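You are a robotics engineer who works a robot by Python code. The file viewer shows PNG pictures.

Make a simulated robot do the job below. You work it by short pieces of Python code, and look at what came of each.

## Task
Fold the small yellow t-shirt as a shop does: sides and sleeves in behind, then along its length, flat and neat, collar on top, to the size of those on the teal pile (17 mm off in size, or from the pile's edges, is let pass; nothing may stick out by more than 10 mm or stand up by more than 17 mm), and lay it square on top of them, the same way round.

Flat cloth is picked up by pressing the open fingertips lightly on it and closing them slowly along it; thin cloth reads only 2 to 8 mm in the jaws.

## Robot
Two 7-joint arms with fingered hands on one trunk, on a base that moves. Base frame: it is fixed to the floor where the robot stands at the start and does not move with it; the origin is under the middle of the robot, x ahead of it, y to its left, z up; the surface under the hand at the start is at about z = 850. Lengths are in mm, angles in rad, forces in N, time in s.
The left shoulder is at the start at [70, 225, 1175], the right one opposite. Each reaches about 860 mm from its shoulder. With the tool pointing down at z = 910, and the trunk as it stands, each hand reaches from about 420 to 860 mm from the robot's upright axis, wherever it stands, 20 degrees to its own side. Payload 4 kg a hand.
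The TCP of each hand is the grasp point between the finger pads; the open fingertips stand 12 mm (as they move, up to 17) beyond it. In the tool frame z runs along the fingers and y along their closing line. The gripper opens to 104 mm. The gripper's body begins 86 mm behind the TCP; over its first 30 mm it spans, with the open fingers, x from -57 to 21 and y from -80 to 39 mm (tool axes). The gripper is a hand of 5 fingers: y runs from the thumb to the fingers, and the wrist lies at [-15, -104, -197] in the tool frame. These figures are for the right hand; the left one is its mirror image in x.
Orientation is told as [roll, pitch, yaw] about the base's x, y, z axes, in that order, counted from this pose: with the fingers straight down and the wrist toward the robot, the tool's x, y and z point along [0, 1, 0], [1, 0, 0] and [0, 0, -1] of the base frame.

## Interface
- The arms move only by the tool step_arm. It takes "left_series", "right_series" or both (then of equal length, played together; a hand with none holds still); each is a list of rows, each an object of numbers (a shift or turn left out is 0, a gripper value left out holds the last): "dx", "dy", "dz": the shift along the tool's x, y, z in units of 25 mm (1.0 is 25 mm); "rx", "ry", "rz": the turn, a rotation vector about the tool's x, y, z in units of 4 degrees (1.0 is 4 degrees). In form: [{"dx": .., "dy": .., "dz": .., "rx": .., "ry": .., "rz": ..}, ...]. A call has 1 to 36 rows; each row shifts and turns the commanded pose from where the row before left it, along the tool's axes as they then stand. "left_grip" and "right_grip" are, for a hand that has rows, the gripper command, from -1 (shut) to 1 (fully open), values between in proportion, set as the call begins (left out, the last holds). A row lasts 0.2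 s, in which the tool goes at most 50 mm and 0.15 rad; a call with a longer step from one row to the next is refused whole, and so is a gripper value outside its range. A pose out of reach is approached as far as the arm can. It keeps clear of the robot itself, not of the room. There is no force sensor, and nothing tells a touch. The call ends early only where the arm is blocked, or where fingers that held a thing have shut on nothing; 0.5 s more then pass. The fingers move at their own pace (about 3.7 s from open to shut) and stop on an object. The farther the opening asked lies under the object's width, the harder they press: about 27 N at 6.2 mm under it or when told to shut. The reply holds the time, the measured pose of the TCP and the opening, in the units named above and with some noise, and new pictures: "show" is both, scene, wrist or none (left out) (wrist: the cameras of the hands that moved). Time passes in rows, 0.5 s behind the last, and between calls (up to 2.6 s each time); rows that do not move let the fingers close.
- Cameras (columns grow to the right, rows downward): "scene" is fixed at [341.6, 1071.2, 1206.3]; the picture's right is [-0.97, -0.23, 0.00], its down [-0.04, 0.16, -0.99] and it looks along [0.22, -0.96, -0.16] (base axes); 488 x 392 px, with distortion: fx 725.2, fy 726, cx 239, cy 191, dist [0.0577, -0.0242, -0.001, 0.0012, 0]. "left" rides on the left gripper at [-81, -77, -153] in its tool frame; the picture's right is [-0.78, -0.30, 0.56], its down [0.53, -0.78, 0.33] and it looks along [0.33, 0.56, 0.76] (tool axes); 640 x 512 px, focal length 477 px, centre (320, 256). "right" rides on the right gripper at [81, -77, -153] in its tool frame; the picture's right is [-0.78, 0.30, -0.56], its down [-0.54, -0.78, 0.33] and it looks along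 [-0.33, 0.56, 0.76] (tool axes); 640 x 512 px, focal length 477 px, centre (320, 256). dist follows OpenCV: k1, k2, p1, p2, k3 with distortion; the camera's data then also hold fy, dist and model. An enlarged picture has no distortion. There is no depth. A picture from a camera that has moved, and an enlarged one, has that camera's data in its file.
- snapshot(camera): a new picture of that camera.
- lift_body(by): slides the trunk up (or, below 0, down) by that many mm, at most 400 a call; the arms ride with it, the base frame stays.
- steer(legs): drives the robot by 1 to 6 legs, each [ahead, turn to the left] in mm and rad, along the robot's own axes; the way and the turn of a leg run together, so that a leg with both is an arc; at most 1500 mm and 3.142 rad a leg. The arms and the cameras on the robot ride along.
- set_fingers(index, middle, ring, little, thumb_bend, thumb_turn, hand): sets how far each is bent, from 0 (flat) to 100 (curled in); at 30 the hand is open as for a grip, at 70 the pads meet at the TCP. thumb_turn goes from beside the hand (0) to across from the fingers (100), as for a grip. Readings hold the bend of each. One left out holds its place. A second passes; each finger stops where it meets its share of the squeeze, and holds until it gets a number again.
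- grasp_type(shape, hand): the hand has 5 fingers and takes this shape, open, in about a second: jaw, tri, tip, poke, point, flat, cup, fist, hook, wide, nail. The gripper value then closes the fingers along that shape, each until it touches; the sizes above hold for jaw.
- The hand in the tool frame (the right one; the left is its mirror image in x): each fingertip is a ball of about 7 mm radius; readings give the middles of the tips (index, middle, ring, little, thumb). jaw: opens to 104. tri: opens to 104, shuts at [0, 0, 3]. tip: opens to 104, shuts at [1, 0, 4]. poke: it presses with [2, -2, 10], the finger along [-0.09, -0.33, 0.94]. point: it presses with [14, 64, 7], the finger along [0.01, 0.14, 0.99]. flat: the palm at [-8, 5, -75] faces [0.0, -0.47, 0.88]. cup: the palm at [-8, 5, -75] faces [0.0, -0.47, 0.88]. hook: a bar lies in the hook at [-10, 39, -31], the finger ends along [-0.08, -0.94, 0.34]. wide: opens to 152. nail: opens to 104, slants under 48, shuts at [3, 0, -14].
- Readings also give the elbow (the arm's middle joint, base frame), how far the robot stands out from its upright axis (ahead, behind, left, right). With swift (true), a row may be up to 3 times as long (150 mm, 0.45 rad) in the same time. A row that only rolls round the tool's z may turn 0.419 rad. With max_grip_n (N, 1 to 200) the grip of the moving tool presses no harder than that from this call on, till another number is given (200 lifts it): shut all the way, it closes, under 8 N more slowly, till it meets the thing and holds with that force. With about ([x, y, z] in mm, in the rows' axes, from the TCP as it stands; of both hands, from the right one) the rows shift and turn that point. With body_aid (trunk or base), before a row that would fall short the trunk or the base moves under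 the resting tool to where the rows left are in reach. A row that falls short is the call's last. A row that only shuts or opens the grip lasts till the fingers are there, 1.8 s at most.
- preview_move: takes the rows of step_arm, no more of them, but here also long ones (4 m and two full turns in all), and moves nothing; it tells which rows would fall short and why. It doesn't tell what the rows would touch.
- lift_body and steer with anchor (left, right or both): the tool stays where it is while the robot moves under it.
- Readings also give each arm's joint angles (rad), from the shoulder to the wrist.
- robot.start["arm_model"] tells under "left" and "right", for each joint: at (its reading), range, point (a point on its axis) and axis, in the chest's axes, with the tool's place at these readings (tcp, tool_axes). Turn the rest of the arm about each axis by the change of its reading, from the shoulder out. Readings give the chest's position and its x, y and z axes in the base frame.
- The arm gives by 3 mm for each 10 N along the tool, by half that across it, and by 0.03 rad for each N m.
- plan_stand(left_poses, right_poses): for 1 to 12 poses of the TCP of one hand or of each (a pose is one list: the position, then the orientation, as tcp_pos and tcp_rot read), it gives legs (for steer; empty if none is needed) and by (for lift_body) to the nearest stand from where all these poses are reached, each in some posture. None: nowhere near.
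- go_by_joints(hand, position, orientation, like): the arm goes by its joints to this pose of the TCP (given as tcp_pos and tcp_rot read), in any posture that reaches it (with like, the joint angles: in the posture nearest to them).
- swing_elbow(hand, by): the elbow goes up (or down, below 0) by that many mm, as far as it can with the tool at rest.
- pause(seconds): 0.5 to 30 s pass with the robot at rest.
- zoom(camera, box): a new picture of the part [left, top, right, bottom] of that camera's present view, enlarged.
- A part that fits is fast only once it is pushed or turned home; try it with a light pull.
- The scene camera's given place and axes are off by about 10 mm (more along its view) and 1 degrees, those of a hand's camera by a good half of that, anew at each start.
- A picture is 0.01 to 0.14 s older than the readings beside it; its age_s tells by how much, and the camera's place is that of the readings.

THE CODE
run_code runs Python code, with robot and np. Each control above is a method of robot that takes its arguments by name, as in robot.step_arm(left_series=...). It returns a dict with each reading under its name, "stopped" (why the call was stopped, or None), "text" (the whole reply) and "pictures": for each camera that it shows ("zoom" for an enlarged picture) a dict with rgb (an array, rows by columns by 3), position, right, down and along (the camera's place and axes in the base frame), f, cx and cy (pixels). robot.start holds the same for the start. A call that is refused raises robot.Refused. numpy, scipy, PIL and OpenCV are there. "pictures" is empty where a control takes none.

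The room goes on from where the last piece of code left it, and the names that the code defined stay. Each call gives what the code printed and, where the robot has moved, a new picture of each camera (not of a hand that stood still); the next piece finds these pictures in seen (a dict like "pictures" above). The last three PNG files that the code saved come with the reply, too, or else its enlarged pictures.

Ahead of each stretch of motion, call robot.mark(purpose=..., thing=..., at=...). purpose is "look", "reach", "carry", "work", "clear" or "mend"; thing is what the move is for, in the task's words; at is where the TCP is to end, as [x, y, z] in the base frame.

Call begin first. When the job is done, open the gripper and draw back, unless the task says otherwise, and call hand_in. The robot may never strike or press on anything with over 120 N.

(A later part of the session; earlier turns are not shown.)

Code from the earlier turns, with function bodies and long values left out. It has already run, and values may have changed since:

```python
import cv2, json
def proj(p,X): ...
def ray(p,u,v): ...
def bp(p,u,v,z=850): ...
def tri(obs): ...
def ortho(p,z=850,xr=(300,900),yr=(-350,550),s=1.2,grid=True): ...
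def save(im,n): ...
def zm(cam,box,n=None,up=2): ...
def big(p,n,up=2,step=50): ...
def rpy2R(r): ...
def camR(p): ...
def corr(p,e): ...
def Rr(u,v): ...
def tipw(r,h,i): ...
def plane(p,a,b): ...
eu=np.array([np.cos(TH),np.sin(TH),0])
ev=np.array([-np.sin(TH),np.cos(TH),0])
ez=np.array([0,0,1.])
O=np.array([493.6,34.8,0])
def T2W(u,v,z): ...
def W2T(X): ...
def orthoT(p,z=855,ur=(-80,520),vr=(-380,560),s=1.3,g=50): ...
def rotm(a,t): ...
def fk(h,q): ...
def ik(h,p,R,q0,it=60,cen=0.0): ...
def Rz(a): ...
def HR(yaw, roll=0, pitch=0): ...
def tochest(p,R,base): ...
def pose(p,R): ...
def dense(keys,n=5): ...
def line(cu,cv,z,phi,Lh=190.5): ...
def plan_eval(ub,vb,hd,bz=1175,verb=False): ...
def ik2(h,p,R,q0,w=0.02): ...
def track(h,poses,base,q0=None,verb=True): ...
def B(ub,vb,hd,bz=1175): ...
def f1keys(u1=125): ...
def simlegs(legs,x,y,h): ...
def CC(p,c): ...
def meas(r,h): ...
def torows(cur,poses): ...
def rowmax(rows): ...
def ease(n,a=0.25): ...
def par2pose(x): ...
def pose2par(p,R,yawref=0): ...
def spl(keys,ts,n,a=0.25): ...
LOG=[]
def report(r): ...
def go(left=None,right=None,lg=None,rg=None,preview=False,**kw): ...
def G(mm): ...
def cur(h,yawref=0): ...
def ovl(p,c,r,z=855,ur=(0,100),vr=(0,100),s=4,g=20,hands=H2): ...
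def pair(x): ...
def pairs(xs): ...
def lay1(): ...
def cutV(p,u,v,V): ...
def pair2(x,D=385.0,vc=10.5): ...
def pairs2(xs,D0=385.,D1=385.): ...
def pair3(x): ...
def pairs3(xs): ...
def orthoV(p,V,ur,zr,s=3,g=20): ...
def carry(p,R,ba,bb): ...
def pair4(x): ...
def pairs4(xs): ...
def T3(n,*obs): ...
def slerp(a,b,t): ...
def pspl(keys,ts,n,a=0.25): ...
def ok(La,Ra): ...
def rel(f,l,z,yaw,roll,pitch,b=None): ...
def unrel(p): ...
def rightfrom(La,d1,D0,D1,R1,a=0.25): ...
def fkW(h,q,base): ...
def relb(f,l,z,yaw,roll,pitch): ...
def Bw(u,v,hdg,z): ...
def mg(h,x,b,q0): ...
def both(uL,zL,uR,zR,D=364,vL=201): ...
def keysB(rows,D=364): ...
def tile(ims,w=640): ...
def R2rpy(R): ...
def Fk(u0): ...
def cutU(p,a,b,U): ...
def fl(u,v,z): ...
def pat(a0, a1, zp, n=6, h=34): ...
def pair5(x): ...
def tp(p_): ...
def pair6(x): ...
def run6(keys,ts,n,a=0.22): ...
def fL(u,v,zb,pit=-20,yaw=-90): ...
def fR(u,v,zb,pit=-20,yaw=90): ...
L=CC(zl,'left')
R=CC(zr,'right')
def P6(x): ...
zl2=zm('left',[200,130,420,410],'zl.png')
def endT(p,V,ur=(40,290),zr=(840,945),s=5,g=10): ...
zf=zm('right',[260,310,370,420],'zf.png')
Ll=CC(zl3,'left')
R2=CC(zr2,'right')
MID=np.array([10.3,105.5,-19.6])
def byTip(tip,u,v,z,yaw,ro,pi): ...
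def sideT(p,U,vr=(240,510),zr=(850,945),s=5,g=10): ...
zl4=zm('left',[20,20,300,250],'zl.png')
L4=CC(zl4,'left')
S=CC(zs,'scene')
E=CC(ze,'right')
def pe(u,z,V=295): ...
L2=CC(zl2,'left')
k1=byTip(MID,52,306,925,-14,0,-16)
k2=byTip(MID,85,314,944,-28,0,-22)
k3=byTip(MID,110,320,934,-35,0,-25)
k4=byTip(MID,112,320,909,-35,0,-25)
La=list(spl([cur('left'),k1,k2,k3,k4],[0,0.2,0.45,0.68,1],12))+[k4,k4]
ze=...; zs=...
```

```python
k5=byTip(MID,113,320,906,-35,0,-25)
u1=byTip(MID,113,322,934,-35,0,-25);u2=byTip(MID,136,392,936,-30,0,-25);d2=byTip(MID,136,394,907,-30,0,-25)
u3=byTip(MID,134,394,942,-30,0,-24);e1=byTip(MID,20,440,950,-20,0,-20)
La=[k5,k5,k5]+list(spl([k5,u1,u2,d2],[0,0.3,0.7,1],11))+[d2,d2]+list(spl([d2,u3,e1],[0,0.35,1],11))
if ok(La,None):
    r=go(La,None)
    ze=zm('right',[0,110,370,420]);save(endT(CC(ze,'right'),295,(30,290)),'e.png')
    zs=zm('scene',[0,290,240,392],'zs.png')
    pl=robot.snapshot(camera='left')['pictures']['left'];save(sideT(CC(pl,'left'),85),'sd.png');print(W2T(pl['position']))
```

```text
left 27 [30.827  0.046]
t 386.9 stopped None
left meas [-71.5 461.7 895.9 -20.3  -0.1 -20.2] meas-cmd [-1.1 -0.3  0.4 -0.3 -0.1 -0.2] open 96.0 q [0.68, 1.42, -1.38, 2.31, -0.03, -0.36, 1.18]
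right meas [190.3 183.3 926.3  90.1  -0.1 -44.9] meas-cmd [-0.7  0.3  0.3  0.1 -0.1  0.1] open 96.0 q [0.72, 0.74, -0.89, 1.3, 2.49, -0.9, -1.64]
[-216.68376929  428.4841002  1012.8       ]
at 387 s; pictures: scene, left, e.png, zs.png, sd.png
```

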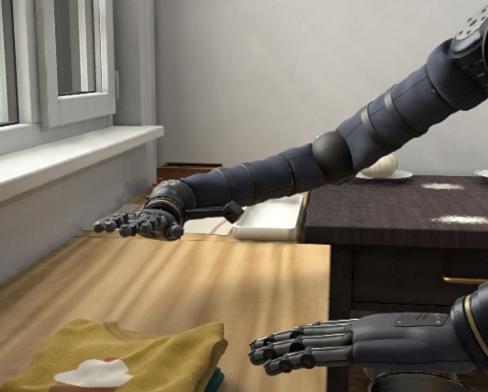

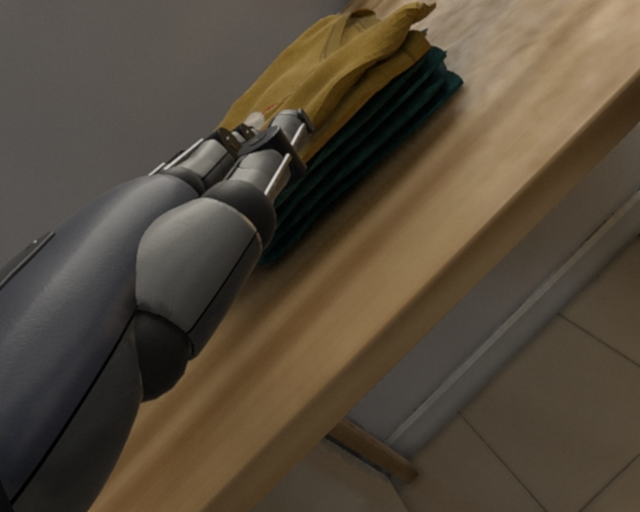

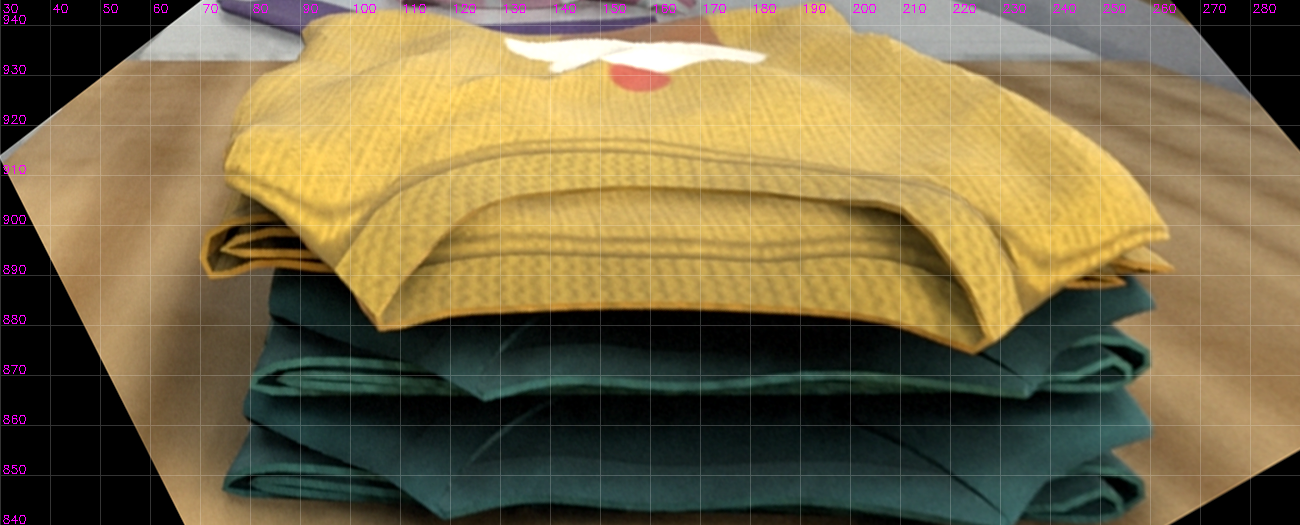

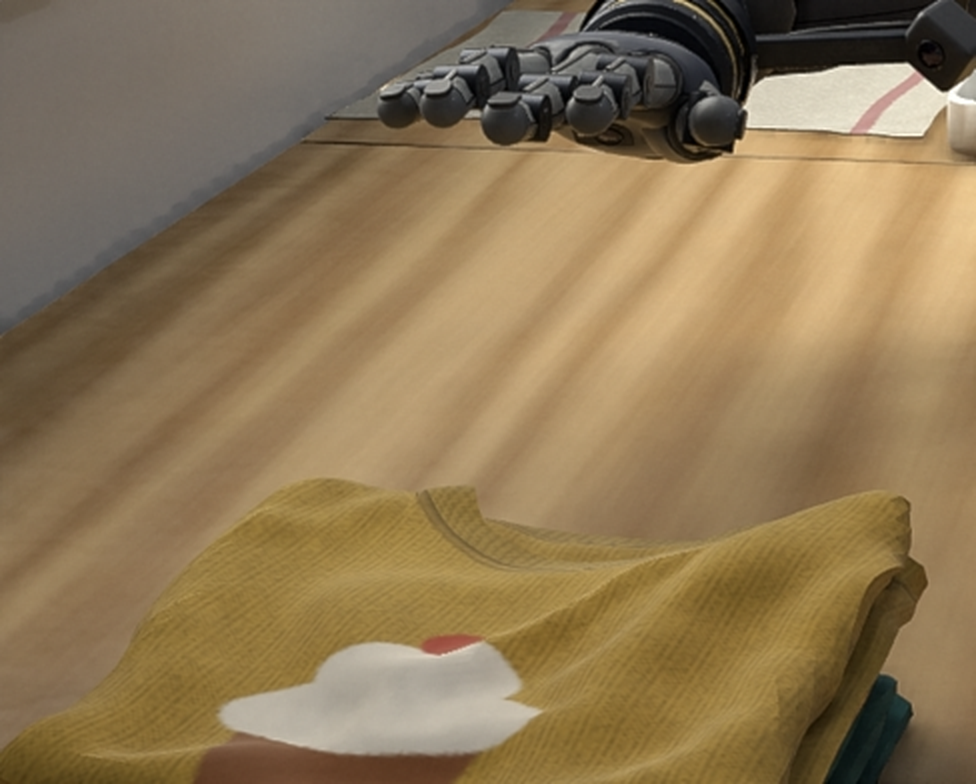

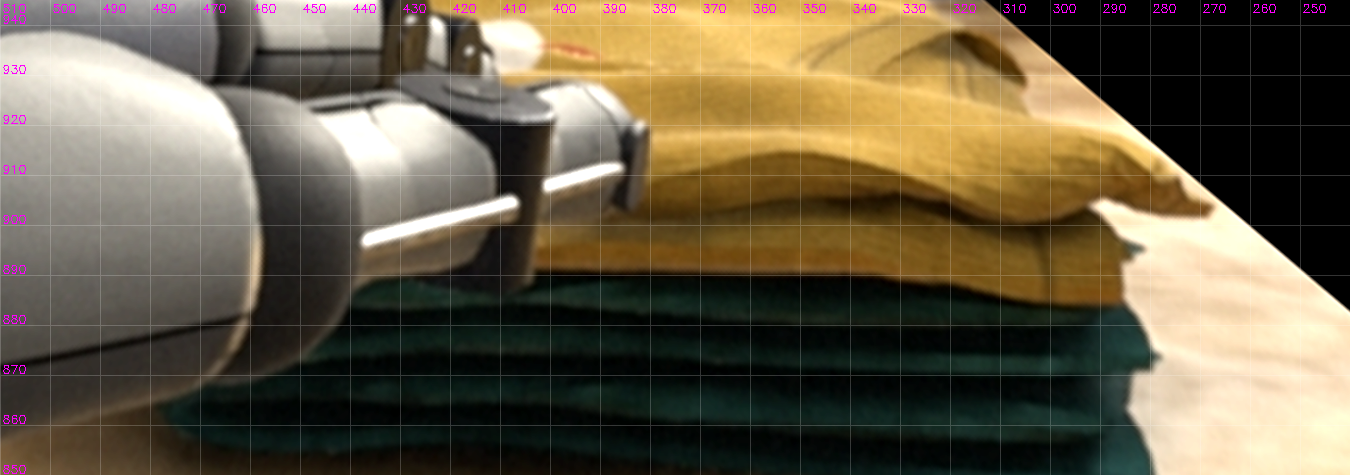

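```python
FT=np.array(LOG[-1]['right_fingertips']);IDX=FT[0]
for ro in (25,35,-25,-35):
  for pi in (-15,-5):
    k=byTip(IDX,276,305,896,90,ro,pi)
    print(ro,pi,k.round(),[W2T(T2W(*k[:3])+HR(*k[3:])@t).round().tolist() for t in list(FT)+[np.array([81,-77,-153]),np.array([-15,-104,-197])]])
```

```text
25 -15 [276. 219. 844.  90.  25. -15.] [[276.0, 305.0, 896.0], [293.0, 316.0, 880.0], [316.0, 311.0, 877.0], [341.0, 289.0, 873.0], [258.0, 259.0, 917.0], [267.0, 100.0, 992.0], [373.0, 74.0, 984.0]]
25 -5 [276. 211. 860.  90.  25.  -5.] [[276.0, 305.0, 896.0], [293.0, 313.0, 878.0], [316.0, 307.0, 876.0], [341.0, 286.0, 876.0], [258.0, 263.0, 925.0], [267.0, 120.0, 1026.0], [373.0, 93.0, 1023.0]]
35 -15 [271. 219. 845.  90.  35. -15.] [[276.0, 305.0, 896.0], [289.0, 317.0, 877.0], [312.0, 312.0, 871.0], [337.0, 292.0, 863.0], [264.0, 258.0, 920.0], [292.0, 100.0, 991.0], [396.0, 79.0, 966.0]]
35 -5 [271. 211. 861.  90.  35.  -5.] [[276.0, 305.0, 896.0], [289.0, 313.0, 876.0], [312.0, 308.0, 870.0], [337.0, 287.0, 865.0], [264.0, 263.0, 928.0], [292.0, 120.0, 1025.0], [396.0, 94.0, 1004.0]]
-25 -15 [297. 216. 854.  90. -25. -15.] [[276.0, 305.0, 896.0], [301.0, 311.0, 899.0], [317.0, 301.0, 913.0], [332.0, 275.0, 928.0], [240.0, 265.0, 893.0], [159.0, 115.0, 935.0], [227.0, 68.0, 1006.0]]
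-25 -5 [297. 211. 870.  90. -25.  -5.] [[276.0, 305.0, 896.0], [301.0, 311.0, 898.0], [317.0, 304.0, 914.0], [332.0, 281.0, 933.0], [240.0, 265.0, 900.0], [159.0, 125.0, 967.0], [227.0, 91.0, 1045.0]]
-35 -15 [300. 215. 858.  90. -35. -15.] [[276.0, 305.0, 896.0], [300.0, 310.0, 903.0], [313.0, 299.0, 920.0], [324.0, 272.0, 937.0], [239.0, 267.0, 887.0], [146.0, 121.0, 914.0], [199.0, 71.0, 995.0]]
-35 -5 [300. 210. 874.  90. -35.  -5.] [[276.0, 305.0, 896.0], [300.0, 311.0, 902.0], [313.0, 303.0, 921.0], [324.0, 280.0, 942.0], [239.0, 266.0, 894.0], [146.0, 127.0, 946.0], [199.0, 92.0, 1034.0]]
at 387 s; pictures: none, as the robot has not moved
```

```python
ORI=(90,15,-8)
w1=byTip(IDX,275,275,965,90,11,-18);w2=byTip(IDX,290,300,915,*ORI);w3=byTip(IDX,284,303,895,*ORI)
for t in FT: print(W2T(T2W(*w3[:3])+HR(*w3[3:])@t).round(1))
robot.mark(purpose='reach',thing='far hem corner of the small yellow t-shirt',at=T2W(*w3[:3]).tolist())
Ra=list(spl([cur('right',90),w1,w2,w3],[0,0.55,0.85,1],12))
if ok(None,Ra):
    r=go(None,Ra);print(r['right_elbow'],W2T(r['right_elbow']))
    zr=zm('right',[150,20,430,330],'zr.png');zs=zm('scene',[0,290,240,392],'zs.png')
```

```text
[284. 303. 895.]
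[303.8 311.4 881. ]
[326.7 305.3 882.6]
[351.4 283.2 885.9]
[260.9 260.  918.3]
right 12 [20.943  0.107]
right hand would fall short: row 8, 9, 10 (row 8: the arm is stretched; short by 16.0 mm and 0.087 rad; the last pose is in reach with the trunk moved by -200.0 mm; with body_aid the robot looks for a place from which the rows are in reach)
right fingertips at the last pose, as now bent (base frame): [[744.0, 365.0, 896.0], [763.0, 376.0, 882.0], [786.0, 372.0, 883.0], [813.0, 353.0, 886.0], [726.0, 320.0, 919.0]]
at 387 s; pictures: scene
```

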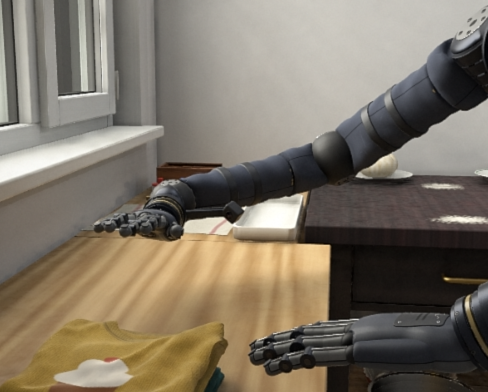

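```python
for ORI in [(75,15,-3),(68,12,0),(60,10,3)]:
    w1=byTip(IDX,270,275,965,(90+ORI[0])/2-4,8,-16);w2=byTip(IDX,287,300,915,*ORI);w3=byTip(IDX,281,303,895,*ORI)
    print(ORI,[W2T(T2W(*w3[:3])+HR(*w3[3:])@t).round().tolist() for t in FT])
    Ra=list(spl([cur('right',90),w1,w2,w3],[0,0.55,0.85,1],12))
    g=ok(None,Ra);print(g)
    if g: break
```

```text
(75, 15, -3) [[281.0, 303.0, 895.0], [302.0, 305.0, 880.0], [323.0, 293.0, 882.0], [341.0, 266.0, 888.0], [248.0, 270.0, 922.0]]
right 12 [16.609  0.124]
True
at 387 s; pictures: scene
```

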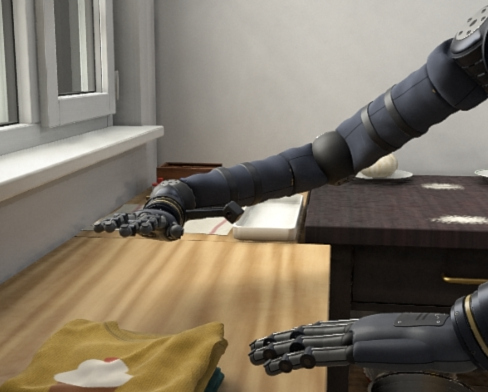

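```python
robot.mark(purpose='reach',thing='far hem corner of the small yellow t-shirt',at=T2W(*w3[:3]).tolist())
r=go(None,Ra);print(W2T(r['right_elbow']),W2T(tipw(r,'right',0)))
zr=zm('right',[150,60,430,380],'zr.png');zs=zm('scene',[0,290,240,392],'zs.png')
```

```text
t 389.6 stopped None
left meas [-71.2 461.5 895.7 -20.3  -0.2 -20.1] meas-cmd [-0.8 -0.4  0.2 -0.3 -0.2 -0.1] open 96.0 q [0.68, 1.42, -1.38, 2.3, -0.02, -0.36, 1.18]
right meas [260.7 210.7 863.1  74.7  15.1  -3.3] meas-cmd [-0.3  0.5  0.2 -0.3  0.1 -0.3] open 96.0 q [1.2, 0.4, -1.39, 0.74, 2.05, -1.02, -0.9]
[  37.73772565  -76.10692519 1119.        ] [281.16368156 303.22525139 895.77714265]
at 390 s; pictures: scene, right, zr.png, zs.png
```

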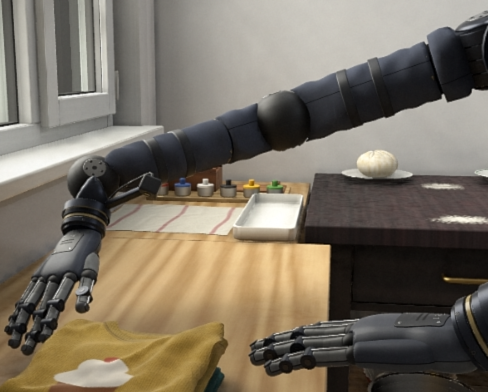

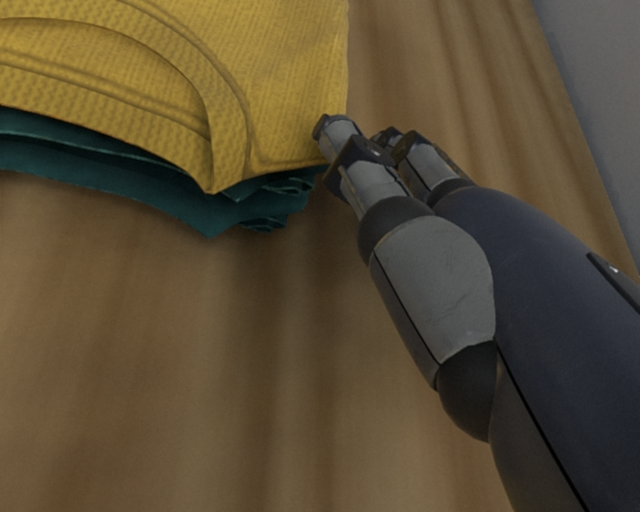

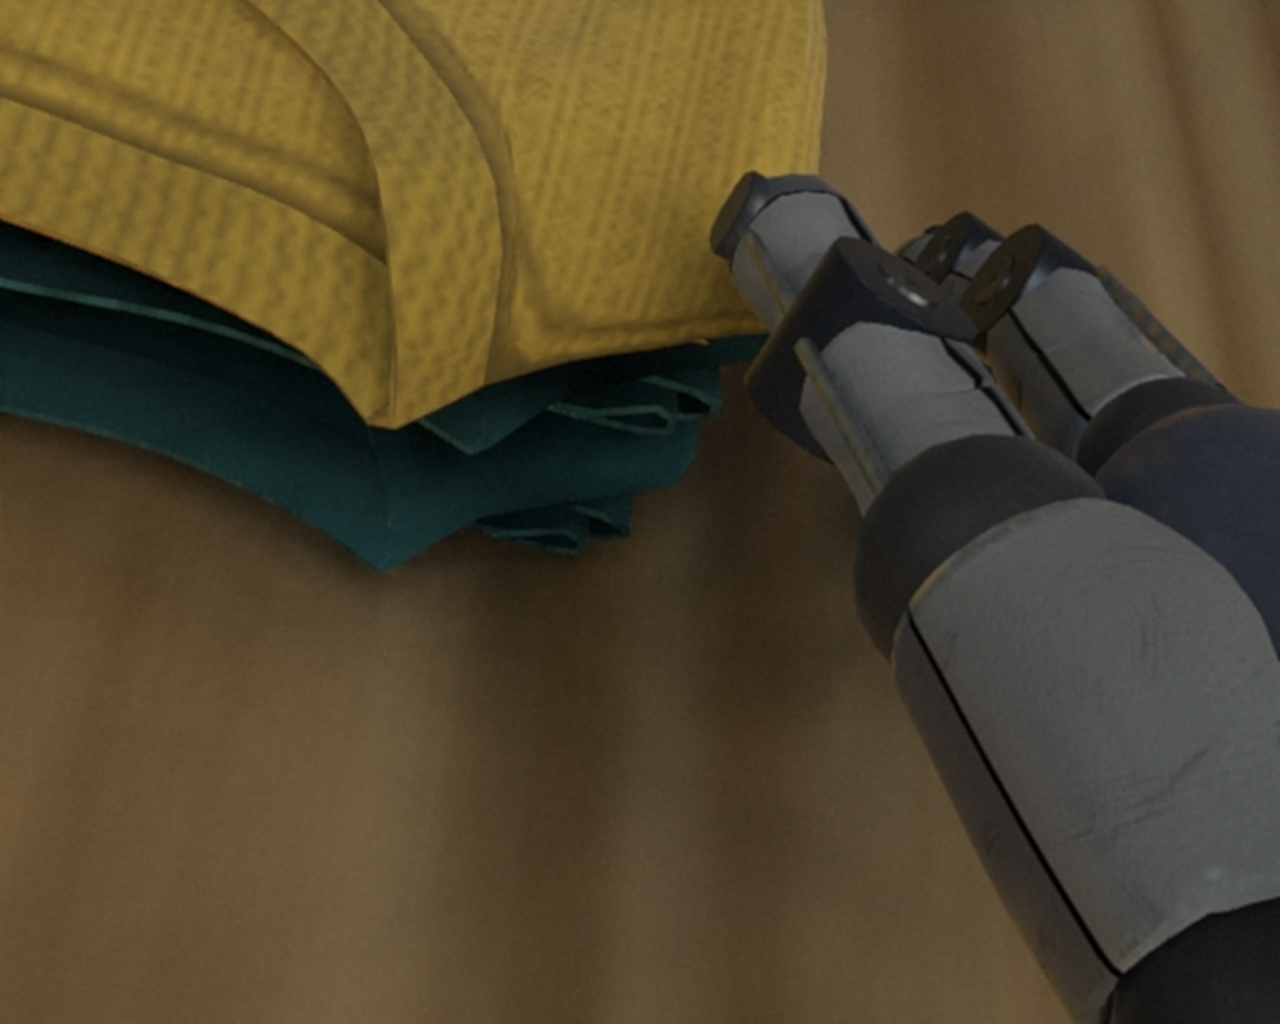

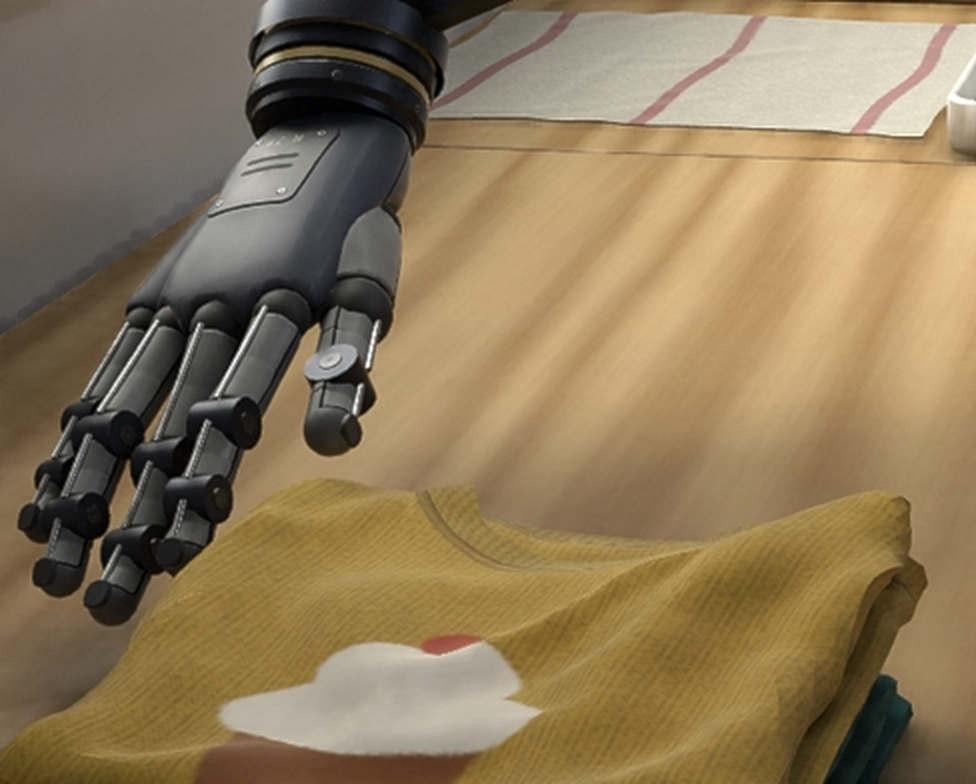

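```python
R5=CC(zr,'right');Rf=CC(zf,'right');print(W2T(R5['position']))
T3('teal bottom far hem',(R5,632,520),(Rf,428,905))
T3('teal top far hem',(R5,720,400),(Rf,660,643))
T3('yellow lower V',(R5,708,343),(Rf,718,470))
T3('yellow far tip',(R5,372,424),(Rf,245,411))
T3('teal bottom far tip',(R5,381,573),(Rf,20,845))
pr=robot.snapshot(camera='right')['pictures']['right']
save(orthoT(CC(pr,'right'),905,(150,310),(230,400),5,10),'o.png')
```

```text
[ 204.79785413  143.76341764 1029.12676931]
teal bottom far hem [248.9 276.2 858.3] [[-0.8, -0.8], [1.4, 2.2]]
teal top far hem [254.3 283.6 879.6] [[-1.0, -1.2], [1.7, 2.8]]
yellow lower V [247.4 279.4 893.8] [[-1.7, -2.0], [2.7, 4.4]]
yellow far tip [209.  256.9 889.9] [[-3.3, -3.9], [4.5, 8.6]]
teal bottom far tip [215.4 258.4 858. ] [[-2.2, -2.5], [3.6, 6.3]]
at 390 s; pictures: o.png
```

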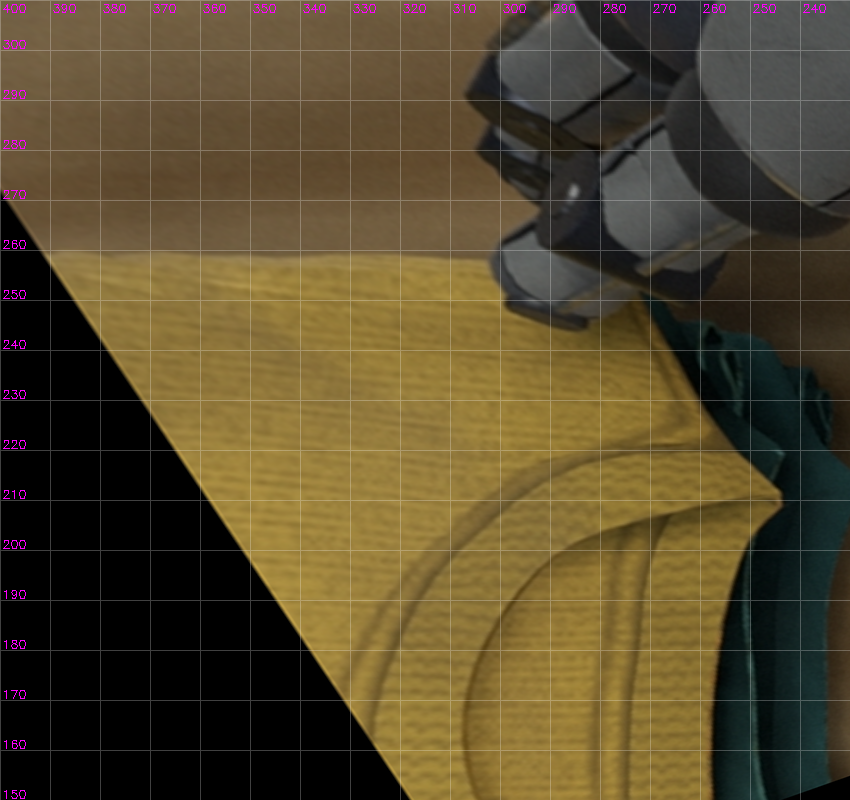

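```python
O1=(75,17,-3);O2=(68,22,0);O3=(62,24,2)
K=lambda u,v,o,z=900: byTip(IDX,u,v,z,*o)
Ra=list(spl([cur('right',90),K(256,305,O1)],[0,1],5))+[K(256,305,O1)]
Ra+=list(spl([K(256,305,O1),K(271,310,O1),K(271,343,O2),K(255.5,348,O2)],[0,0.28,0.65,1],10))+[K(255.5,348,O2)]
Ra+=list(spl([K(255.5,348,O2),K(271,353,O2),K(271,387,O3),K(256,392,O3)],[0,0.28,0.65,1],10))+[K(256,392,O3)]
Ra+=list(spl([K(256,392,O3),K(282,392,O3)],[0,1],4))
for k in (K(256,305,O1),K(255.5,348,O2),K(256,392,O3)): print([W2T(T2W(*k[:3])+HR(*k[3:])@t).round().tolist() for t in FT])
robot.mark(purpose='work',thing='far edge of the small yellow t-shirt (square up)',at=T2W(*Ra[-1][:3]).tolist())
if ok(None,Ra):
    r=go(None,Ra)
    zs=zm('scene',[0,290,240,392],'zs.png')
    pr=robot.snapshot(camera='right')['pictures']['right'];print(W2T(pr['position']))
    save(orthoT(CC(pr,'right'),905,(150,310),(230,500),5,10),'o.png')
```

```text
[[256.0, 305.0, 900.0], [276.0, 307.0, 885.0], [297.0, 295.0, 886.0], [316.0, 268.0, 890.0], [224.0, 271.0, 928.0]]
[[256.0, 348.0, 900.0], [274.0, 347.0, 883.0], [294.0, 333.0, 882.0], [309.0, 304.0, 886.0], [223.0, 319.0, 932.0]]
[[256.0, 392.0, 900.0], [274.0, 389.0, 882.0], [291.0, 373.0, 881.0], [304.0, 342.0, 884.0], [222.0, 367.0, 934.0]]
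right 32 [17.907  0.078]
t 396.3 stopped None
left meas [-71.1 461.8 895.5 -20.3  -0.2 -20.1] meas-cmd [-0.7 -0.1  0.  -0.3 -0.2 -0.1] open 96.0 q [0.68, 1.42, -1.38, 2.31, -0.02, -0.36, 1.18]
right meas [236.3 306.2 876.1  62.1  24.    1.9] meas-cmd [-0.3  0.3  0.2  0.1  0.  -0.1] open 96.0 q [1.25, 0.22, -1.47, 0.68, 2.01, -0.93, -0.48]
[ 192.56412553  249.03505287 1052.2       ]
at 396 s; pictures: scene, right, zs.png, o.png
```

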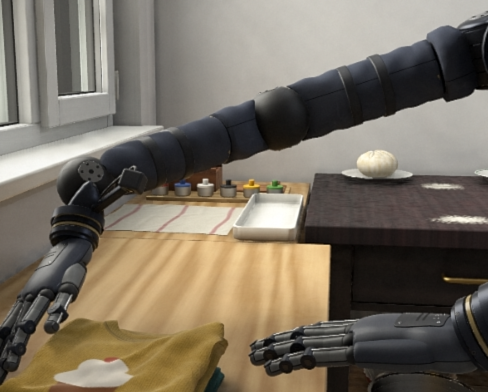

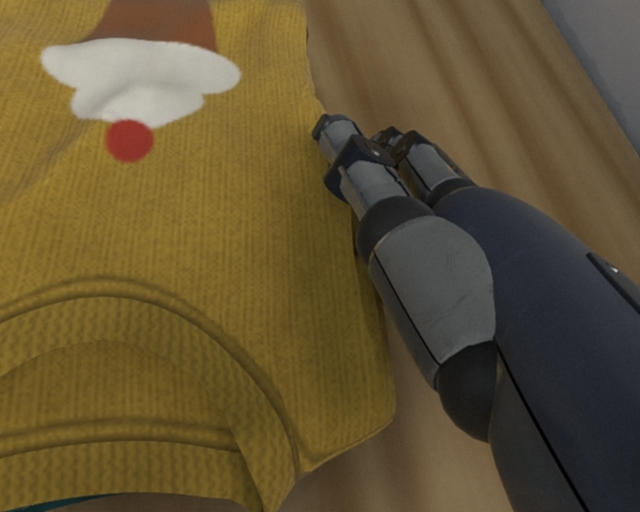

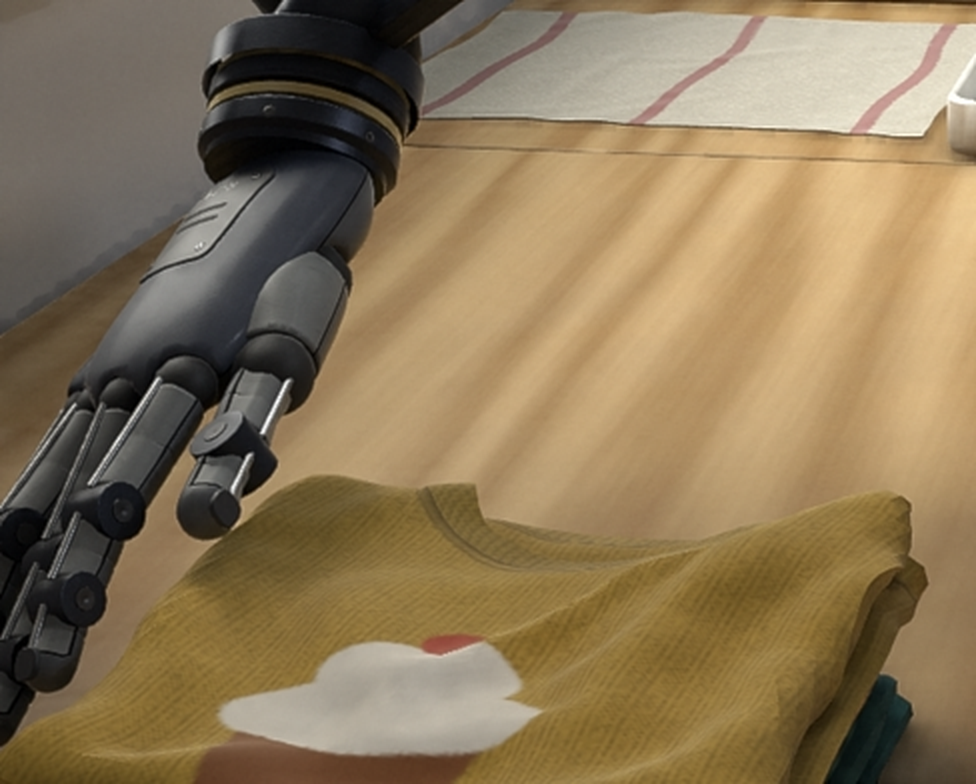

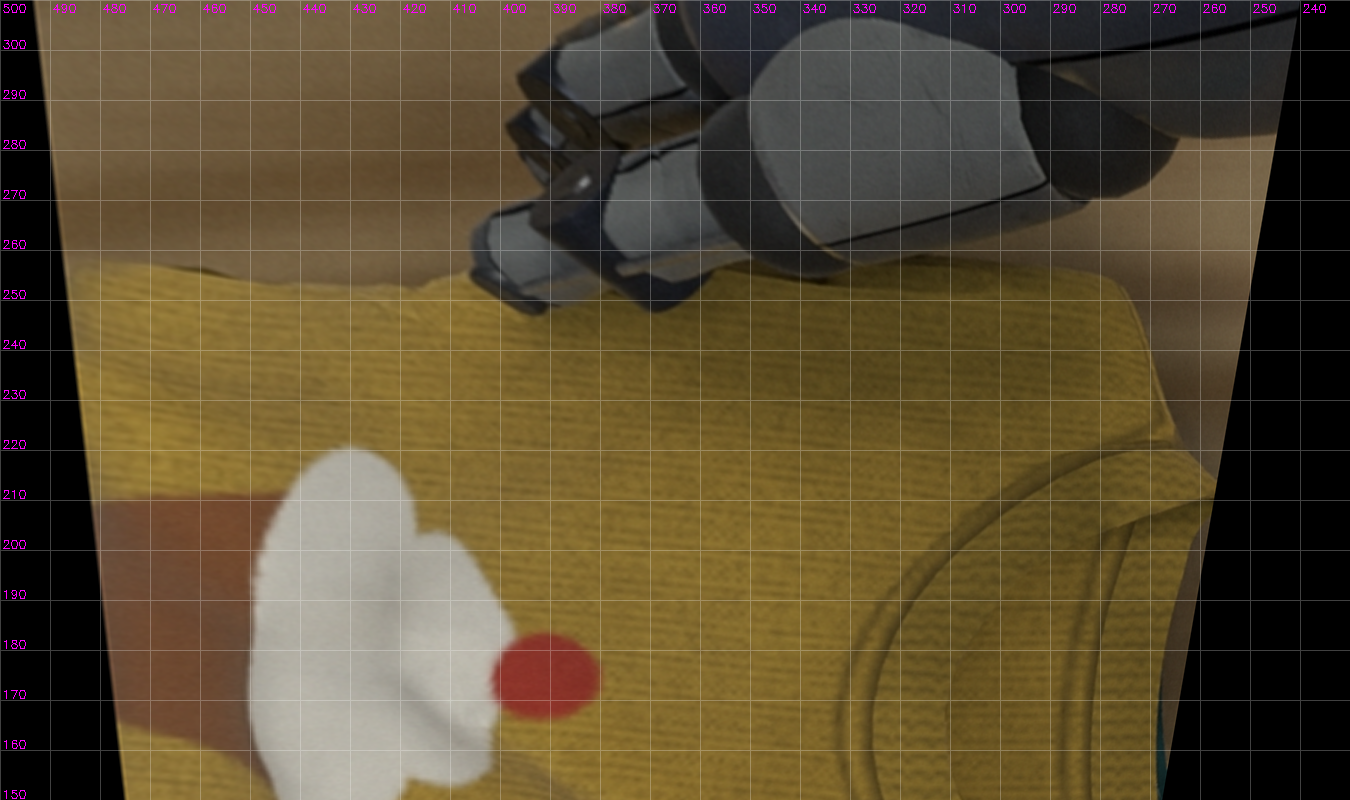

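```python
M=lambda u,v,z,yaw=-20,pi=-15: byTip(MID,u,v,z,yaw,0,pi)
robot.mark(purpose='work',thing='near edge of the small yellow t-shirt (square up)',at=T2W(*M(76,356,898)[:3]).tolist())
La=list(spl([cur('left'),M(45,365,905),M(56,358,898),M(76,356,898)],[0,0.55,0.7,1],14))+[M(76,356,898)]
La+=list(spl([M(76,356,898),M(56,350,898),M(56,309,897),M(77,304,897)],[0,0.28,0.62,1],13))+[M(77,304,897)]*2
La+=list(spl([M(77,304,897),M(52,304,900)],[0,1],5))
o1=byTip(IDX,284,380,950,66,20,-2)
Ra=list(spl([cur('right',90),o1,[191,183,926,90,0,-45]],[0,0.3,1],18));Ra+=[Ra[-1]]*(len(La)-len(Ra))
print(min(min((T2W(*k[:3])+HR(*k[3:])@t)[2] for t in FT) for k in Ra[4:]))
if ok(La,Ra):
    r=go(La,Ra)
    ze=zm('right',[0,110,370,420]);save(endT(CC(ze,'right'),295,(30,290)),'e.png')
    zs=zm('scene',[0,290,240,392],'zs.png')
```

```text
922.1937551119026
left 35 [16.918  0.021]
right 35 [17.24   0.116]
t 403.8 stopped None
left meas [-43.8 326.9 853.8 -19.9   0.1 -15.1] meas-cmd [-1.2 -0.6  0.   0.1  0.1 -0.1] open 96.0 q [0.7, 0.92, -1.47, 2.28, 0.0, -0.88, 1.08]
right meas [190.5 183.1 926.5  90.3  -0.3 -45. ] meas-cmd [-0.5  0.1  0.5  0.3 -0.3  0. ] open 96.0 q [0.7, 0.73, -0.86, 1.3, 2.47, -0.91, -1.62]
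at 404 s; pictures: scene, right, left, e.png, zs.png
```

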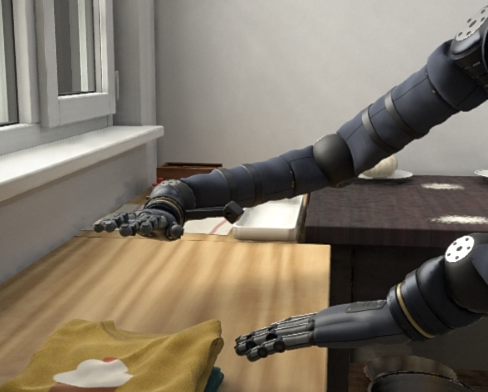

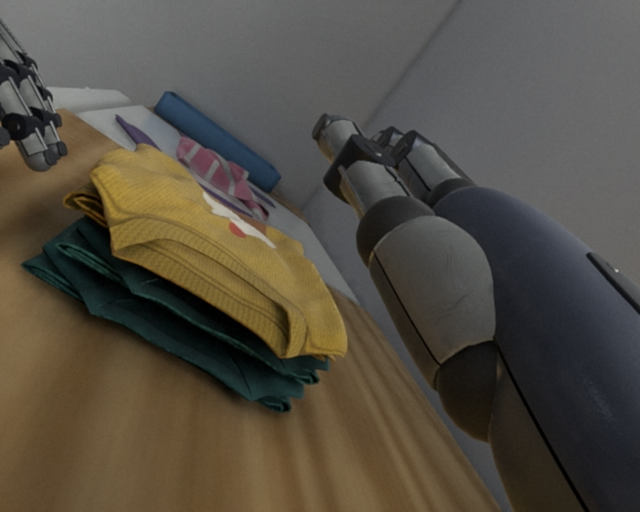

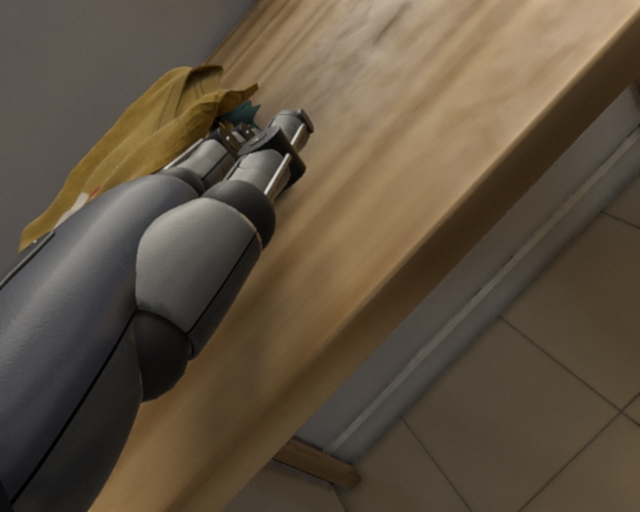

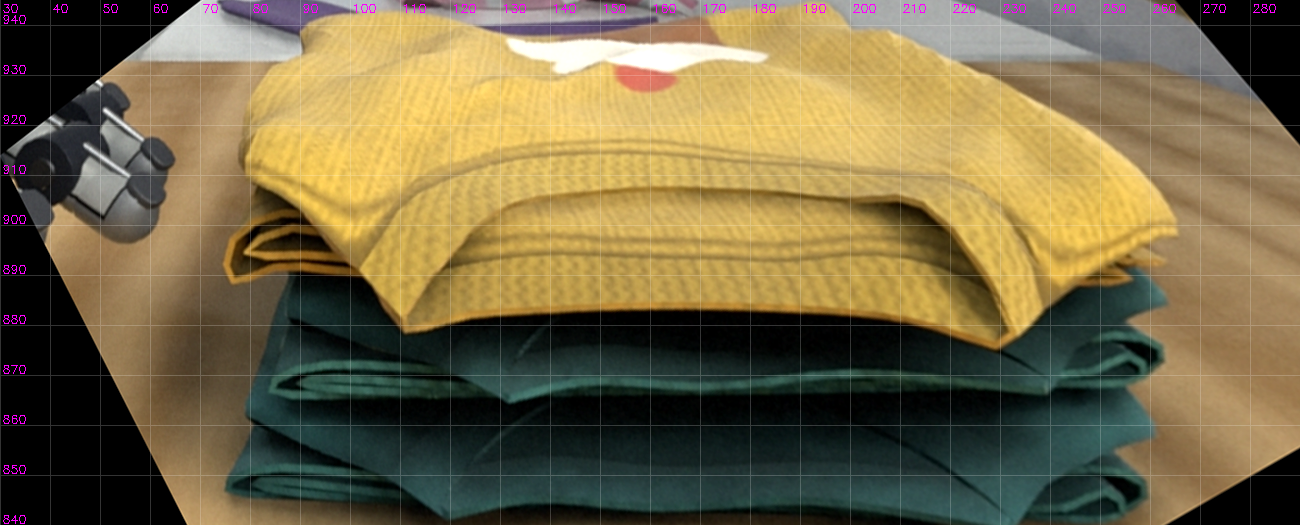

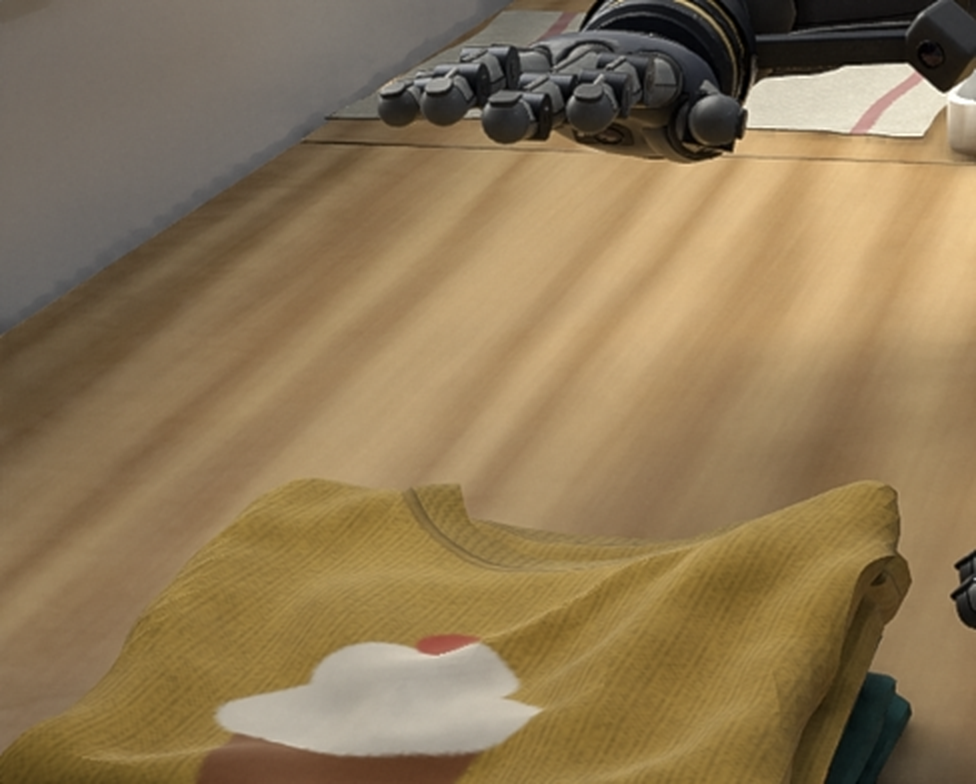

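```python
k1=byTip(MID,54,306,925,-22,0,-17);k2=byTip(MID,88,314,945,-30,0,-22);k3=byTip(MID,114,320,934,-35,0,-25);k4=byTip(MID,114,320,906,-35,0,-25)
robot.mark(purpose='work',thing='near shoulder of the small yellow t-shirt (pat flat)',at=T2W(*k4[:3]).tolist())
La=list(spl([cur('left'),k1,k2,k3,k4],[0,0.2,0.43,0.65,1],13))+[k4]*4
up=byTip(MID,113,322,945,-35,0,-24);vw=np.array([110,470,1020,-62,3,2.])
La2=list(spl([k4,up,vw],[0,0.3,1],14))
if ok(La+La2,None):
    r=go(La+La2,None)
    ze=zm('right',[0,110,370,420]);save(endT(CC(ze,'right'),295,(30,290)),'e.png')
    zs=zm('scene',[0,290,240,392],'zs.png');zl=zm('left',[200,0,640,380],'zl.png')
```

```text
left 31 [32.278  0.125]
t 411.5 stopped None
left meas [ 109.2  468.7 1019.8  -62.3    2.8    2.1] meas-cmd [-0.8 -1.3 -0.2 -0.3 -0.2  0.1] open 0.0 q [1.17, 0.7, -0.96, 1.48, 1.6, -1.38, -0.73]
right meas [190.6 183.1 926.5  90.3  -0.3 -45. ] meas-cmd [-0.4  0.1  0.5  0.3 -0.3  0. ] open 96.0 q [0.7, 0.73, -0.86, 1.3, 2.47, -0.91, -1.62]
at 412 s; pictures: scene, left, e.png, zs.png, zl.png
```

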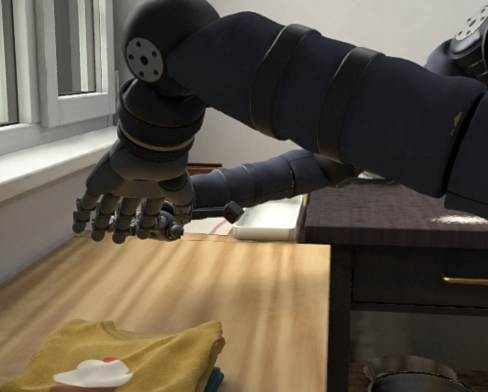

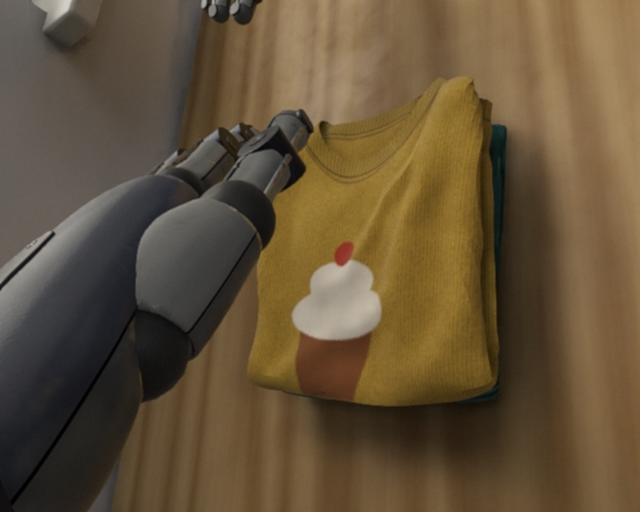

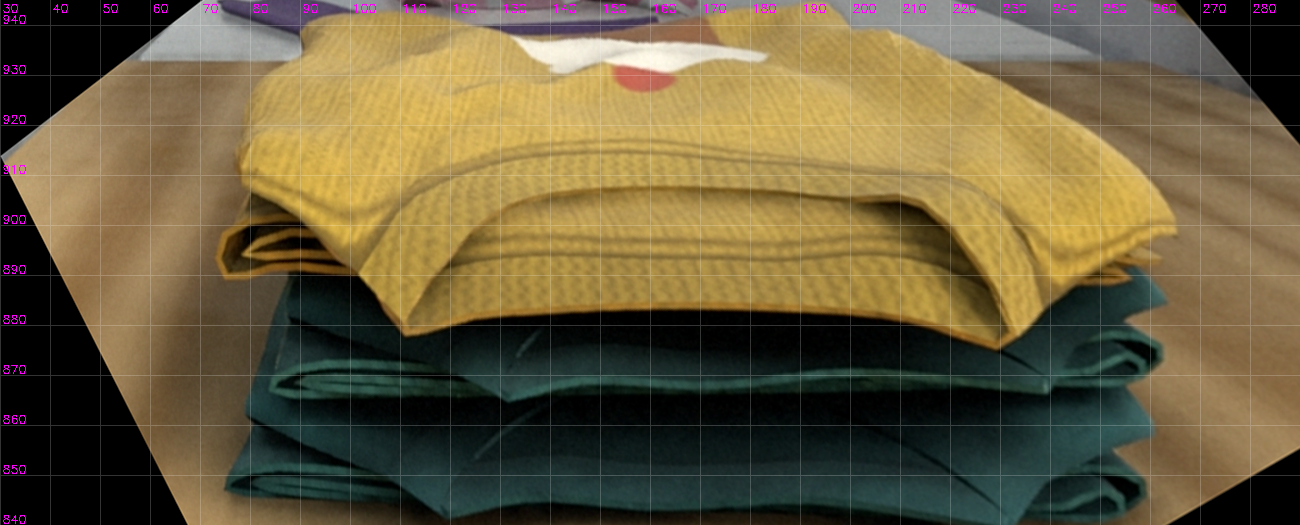

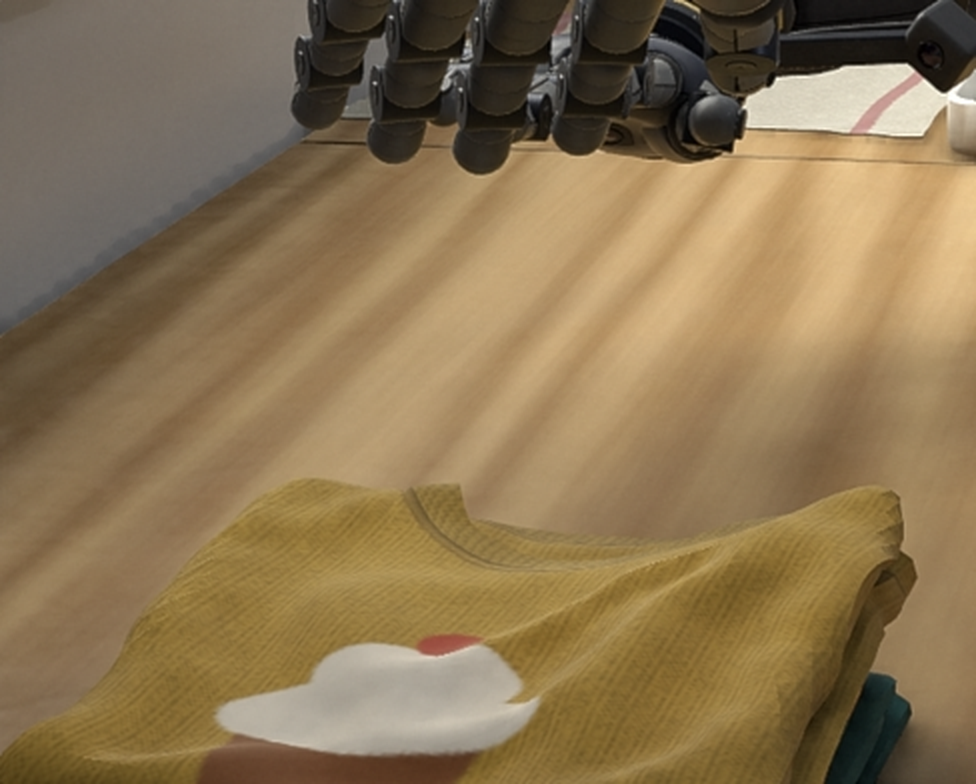

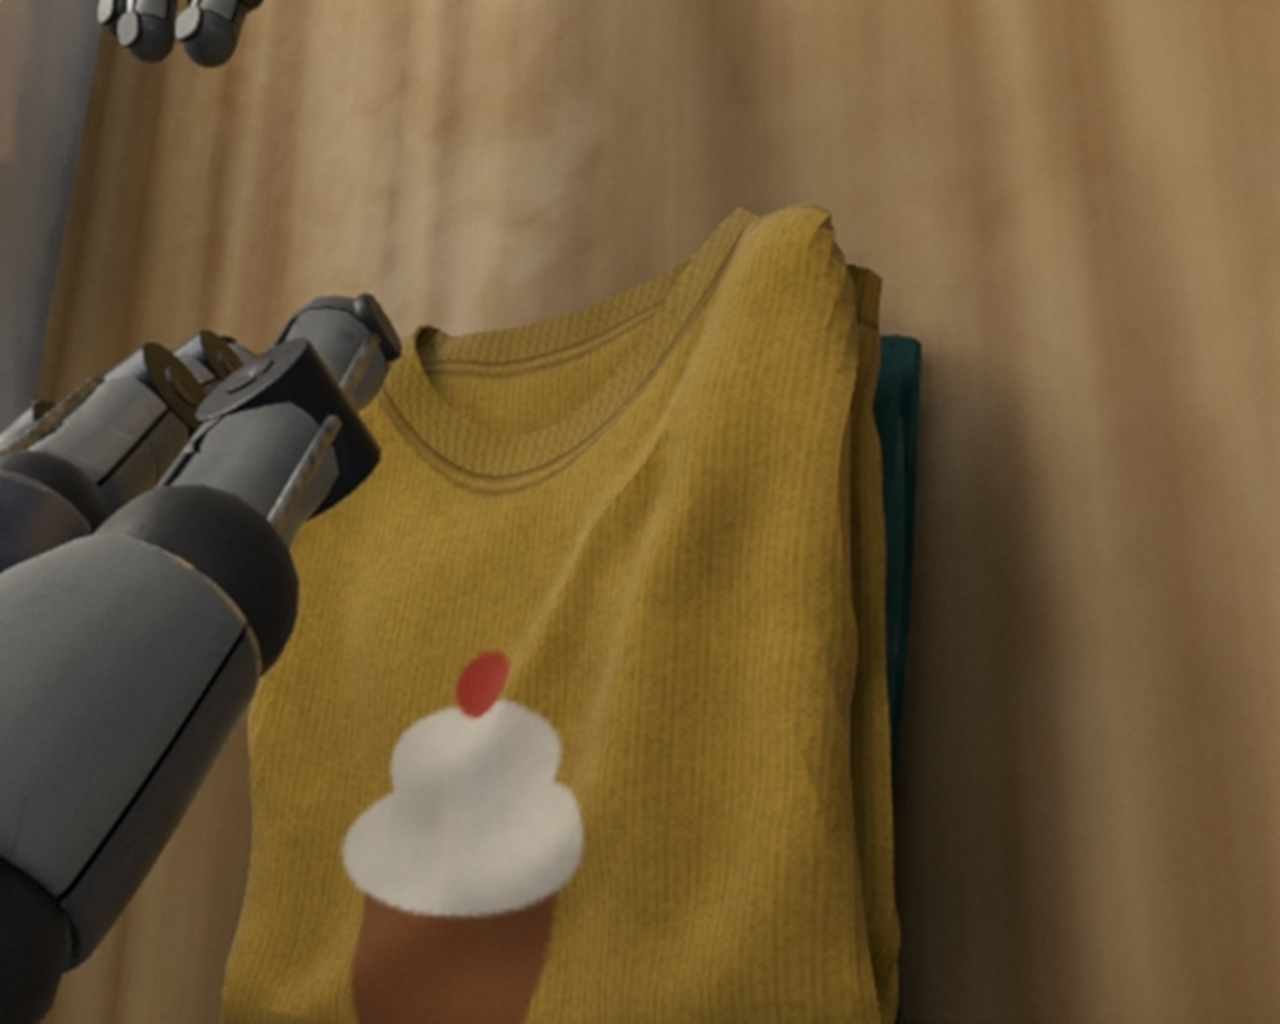

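```python
L=CC(zl,'left');S=CC(zs,'scene');E=CC(ze,'right')
print(W2T(L['position']))
T3('cherry',(L,483,683),pe(159,929.5),(S,448,645))
T3('hem nose',(L,881,280),pe(73.5,893.5))
T3('near shoulder',(L,829,212),pe(78.5,908))
T3('near tip',(L,738,208),pe(111,878))
T3('far tip',(L,427,326),pe(230,875.5))
T3('teal bottom hem',(L,921,342),pe(75,847))
zl5=zm('left',[230,60,560,420]);L5=CC(zl5,'left')
save(orthoT(L5,900,(50,290),(240,510),4,10),'o.png')
for x,y in ((875,486),(305,478)): print([cutV(S,x/2,y/2,V).tolist() for V in (280,290,300)])
```

```text
[  -5.94333056  494.5143712  1177.17686713]
cherry [175.  387.6 910.7] [[-1.2, -1.8], [0.7, -2.0], [-0.0, 3.3]]
hem nose [ 72.9 292.  894.4] [[-2.1, 0.7], [-3.5, -1.4]]
near shoulder [ 79.4 280.8 912. ] [[-1.8, 0.6], [-3.0, -1.2]]
near tip [110.1 254.7 894. ] [[-1.8, 0.4], [-3.6, -0.9]]
far tip [214.  256.2 892.3] [[1.9, 0.3], [3.9, -0.4]]
teal bottom hem [ 75.  285.3 851.8] [[-2.5, 0.8], [-4.5, -1.6]]
[[86.0, 280.0, 919.0], [84.0, 290.0, 923.0], [82.0, 300.0, 926.0]]
[[250.0, 280.0, 913.0], [247.0, 290.0, 917.0], [243.0, 300.0, 921.0]]
at 412 s; pictures: o.png
```

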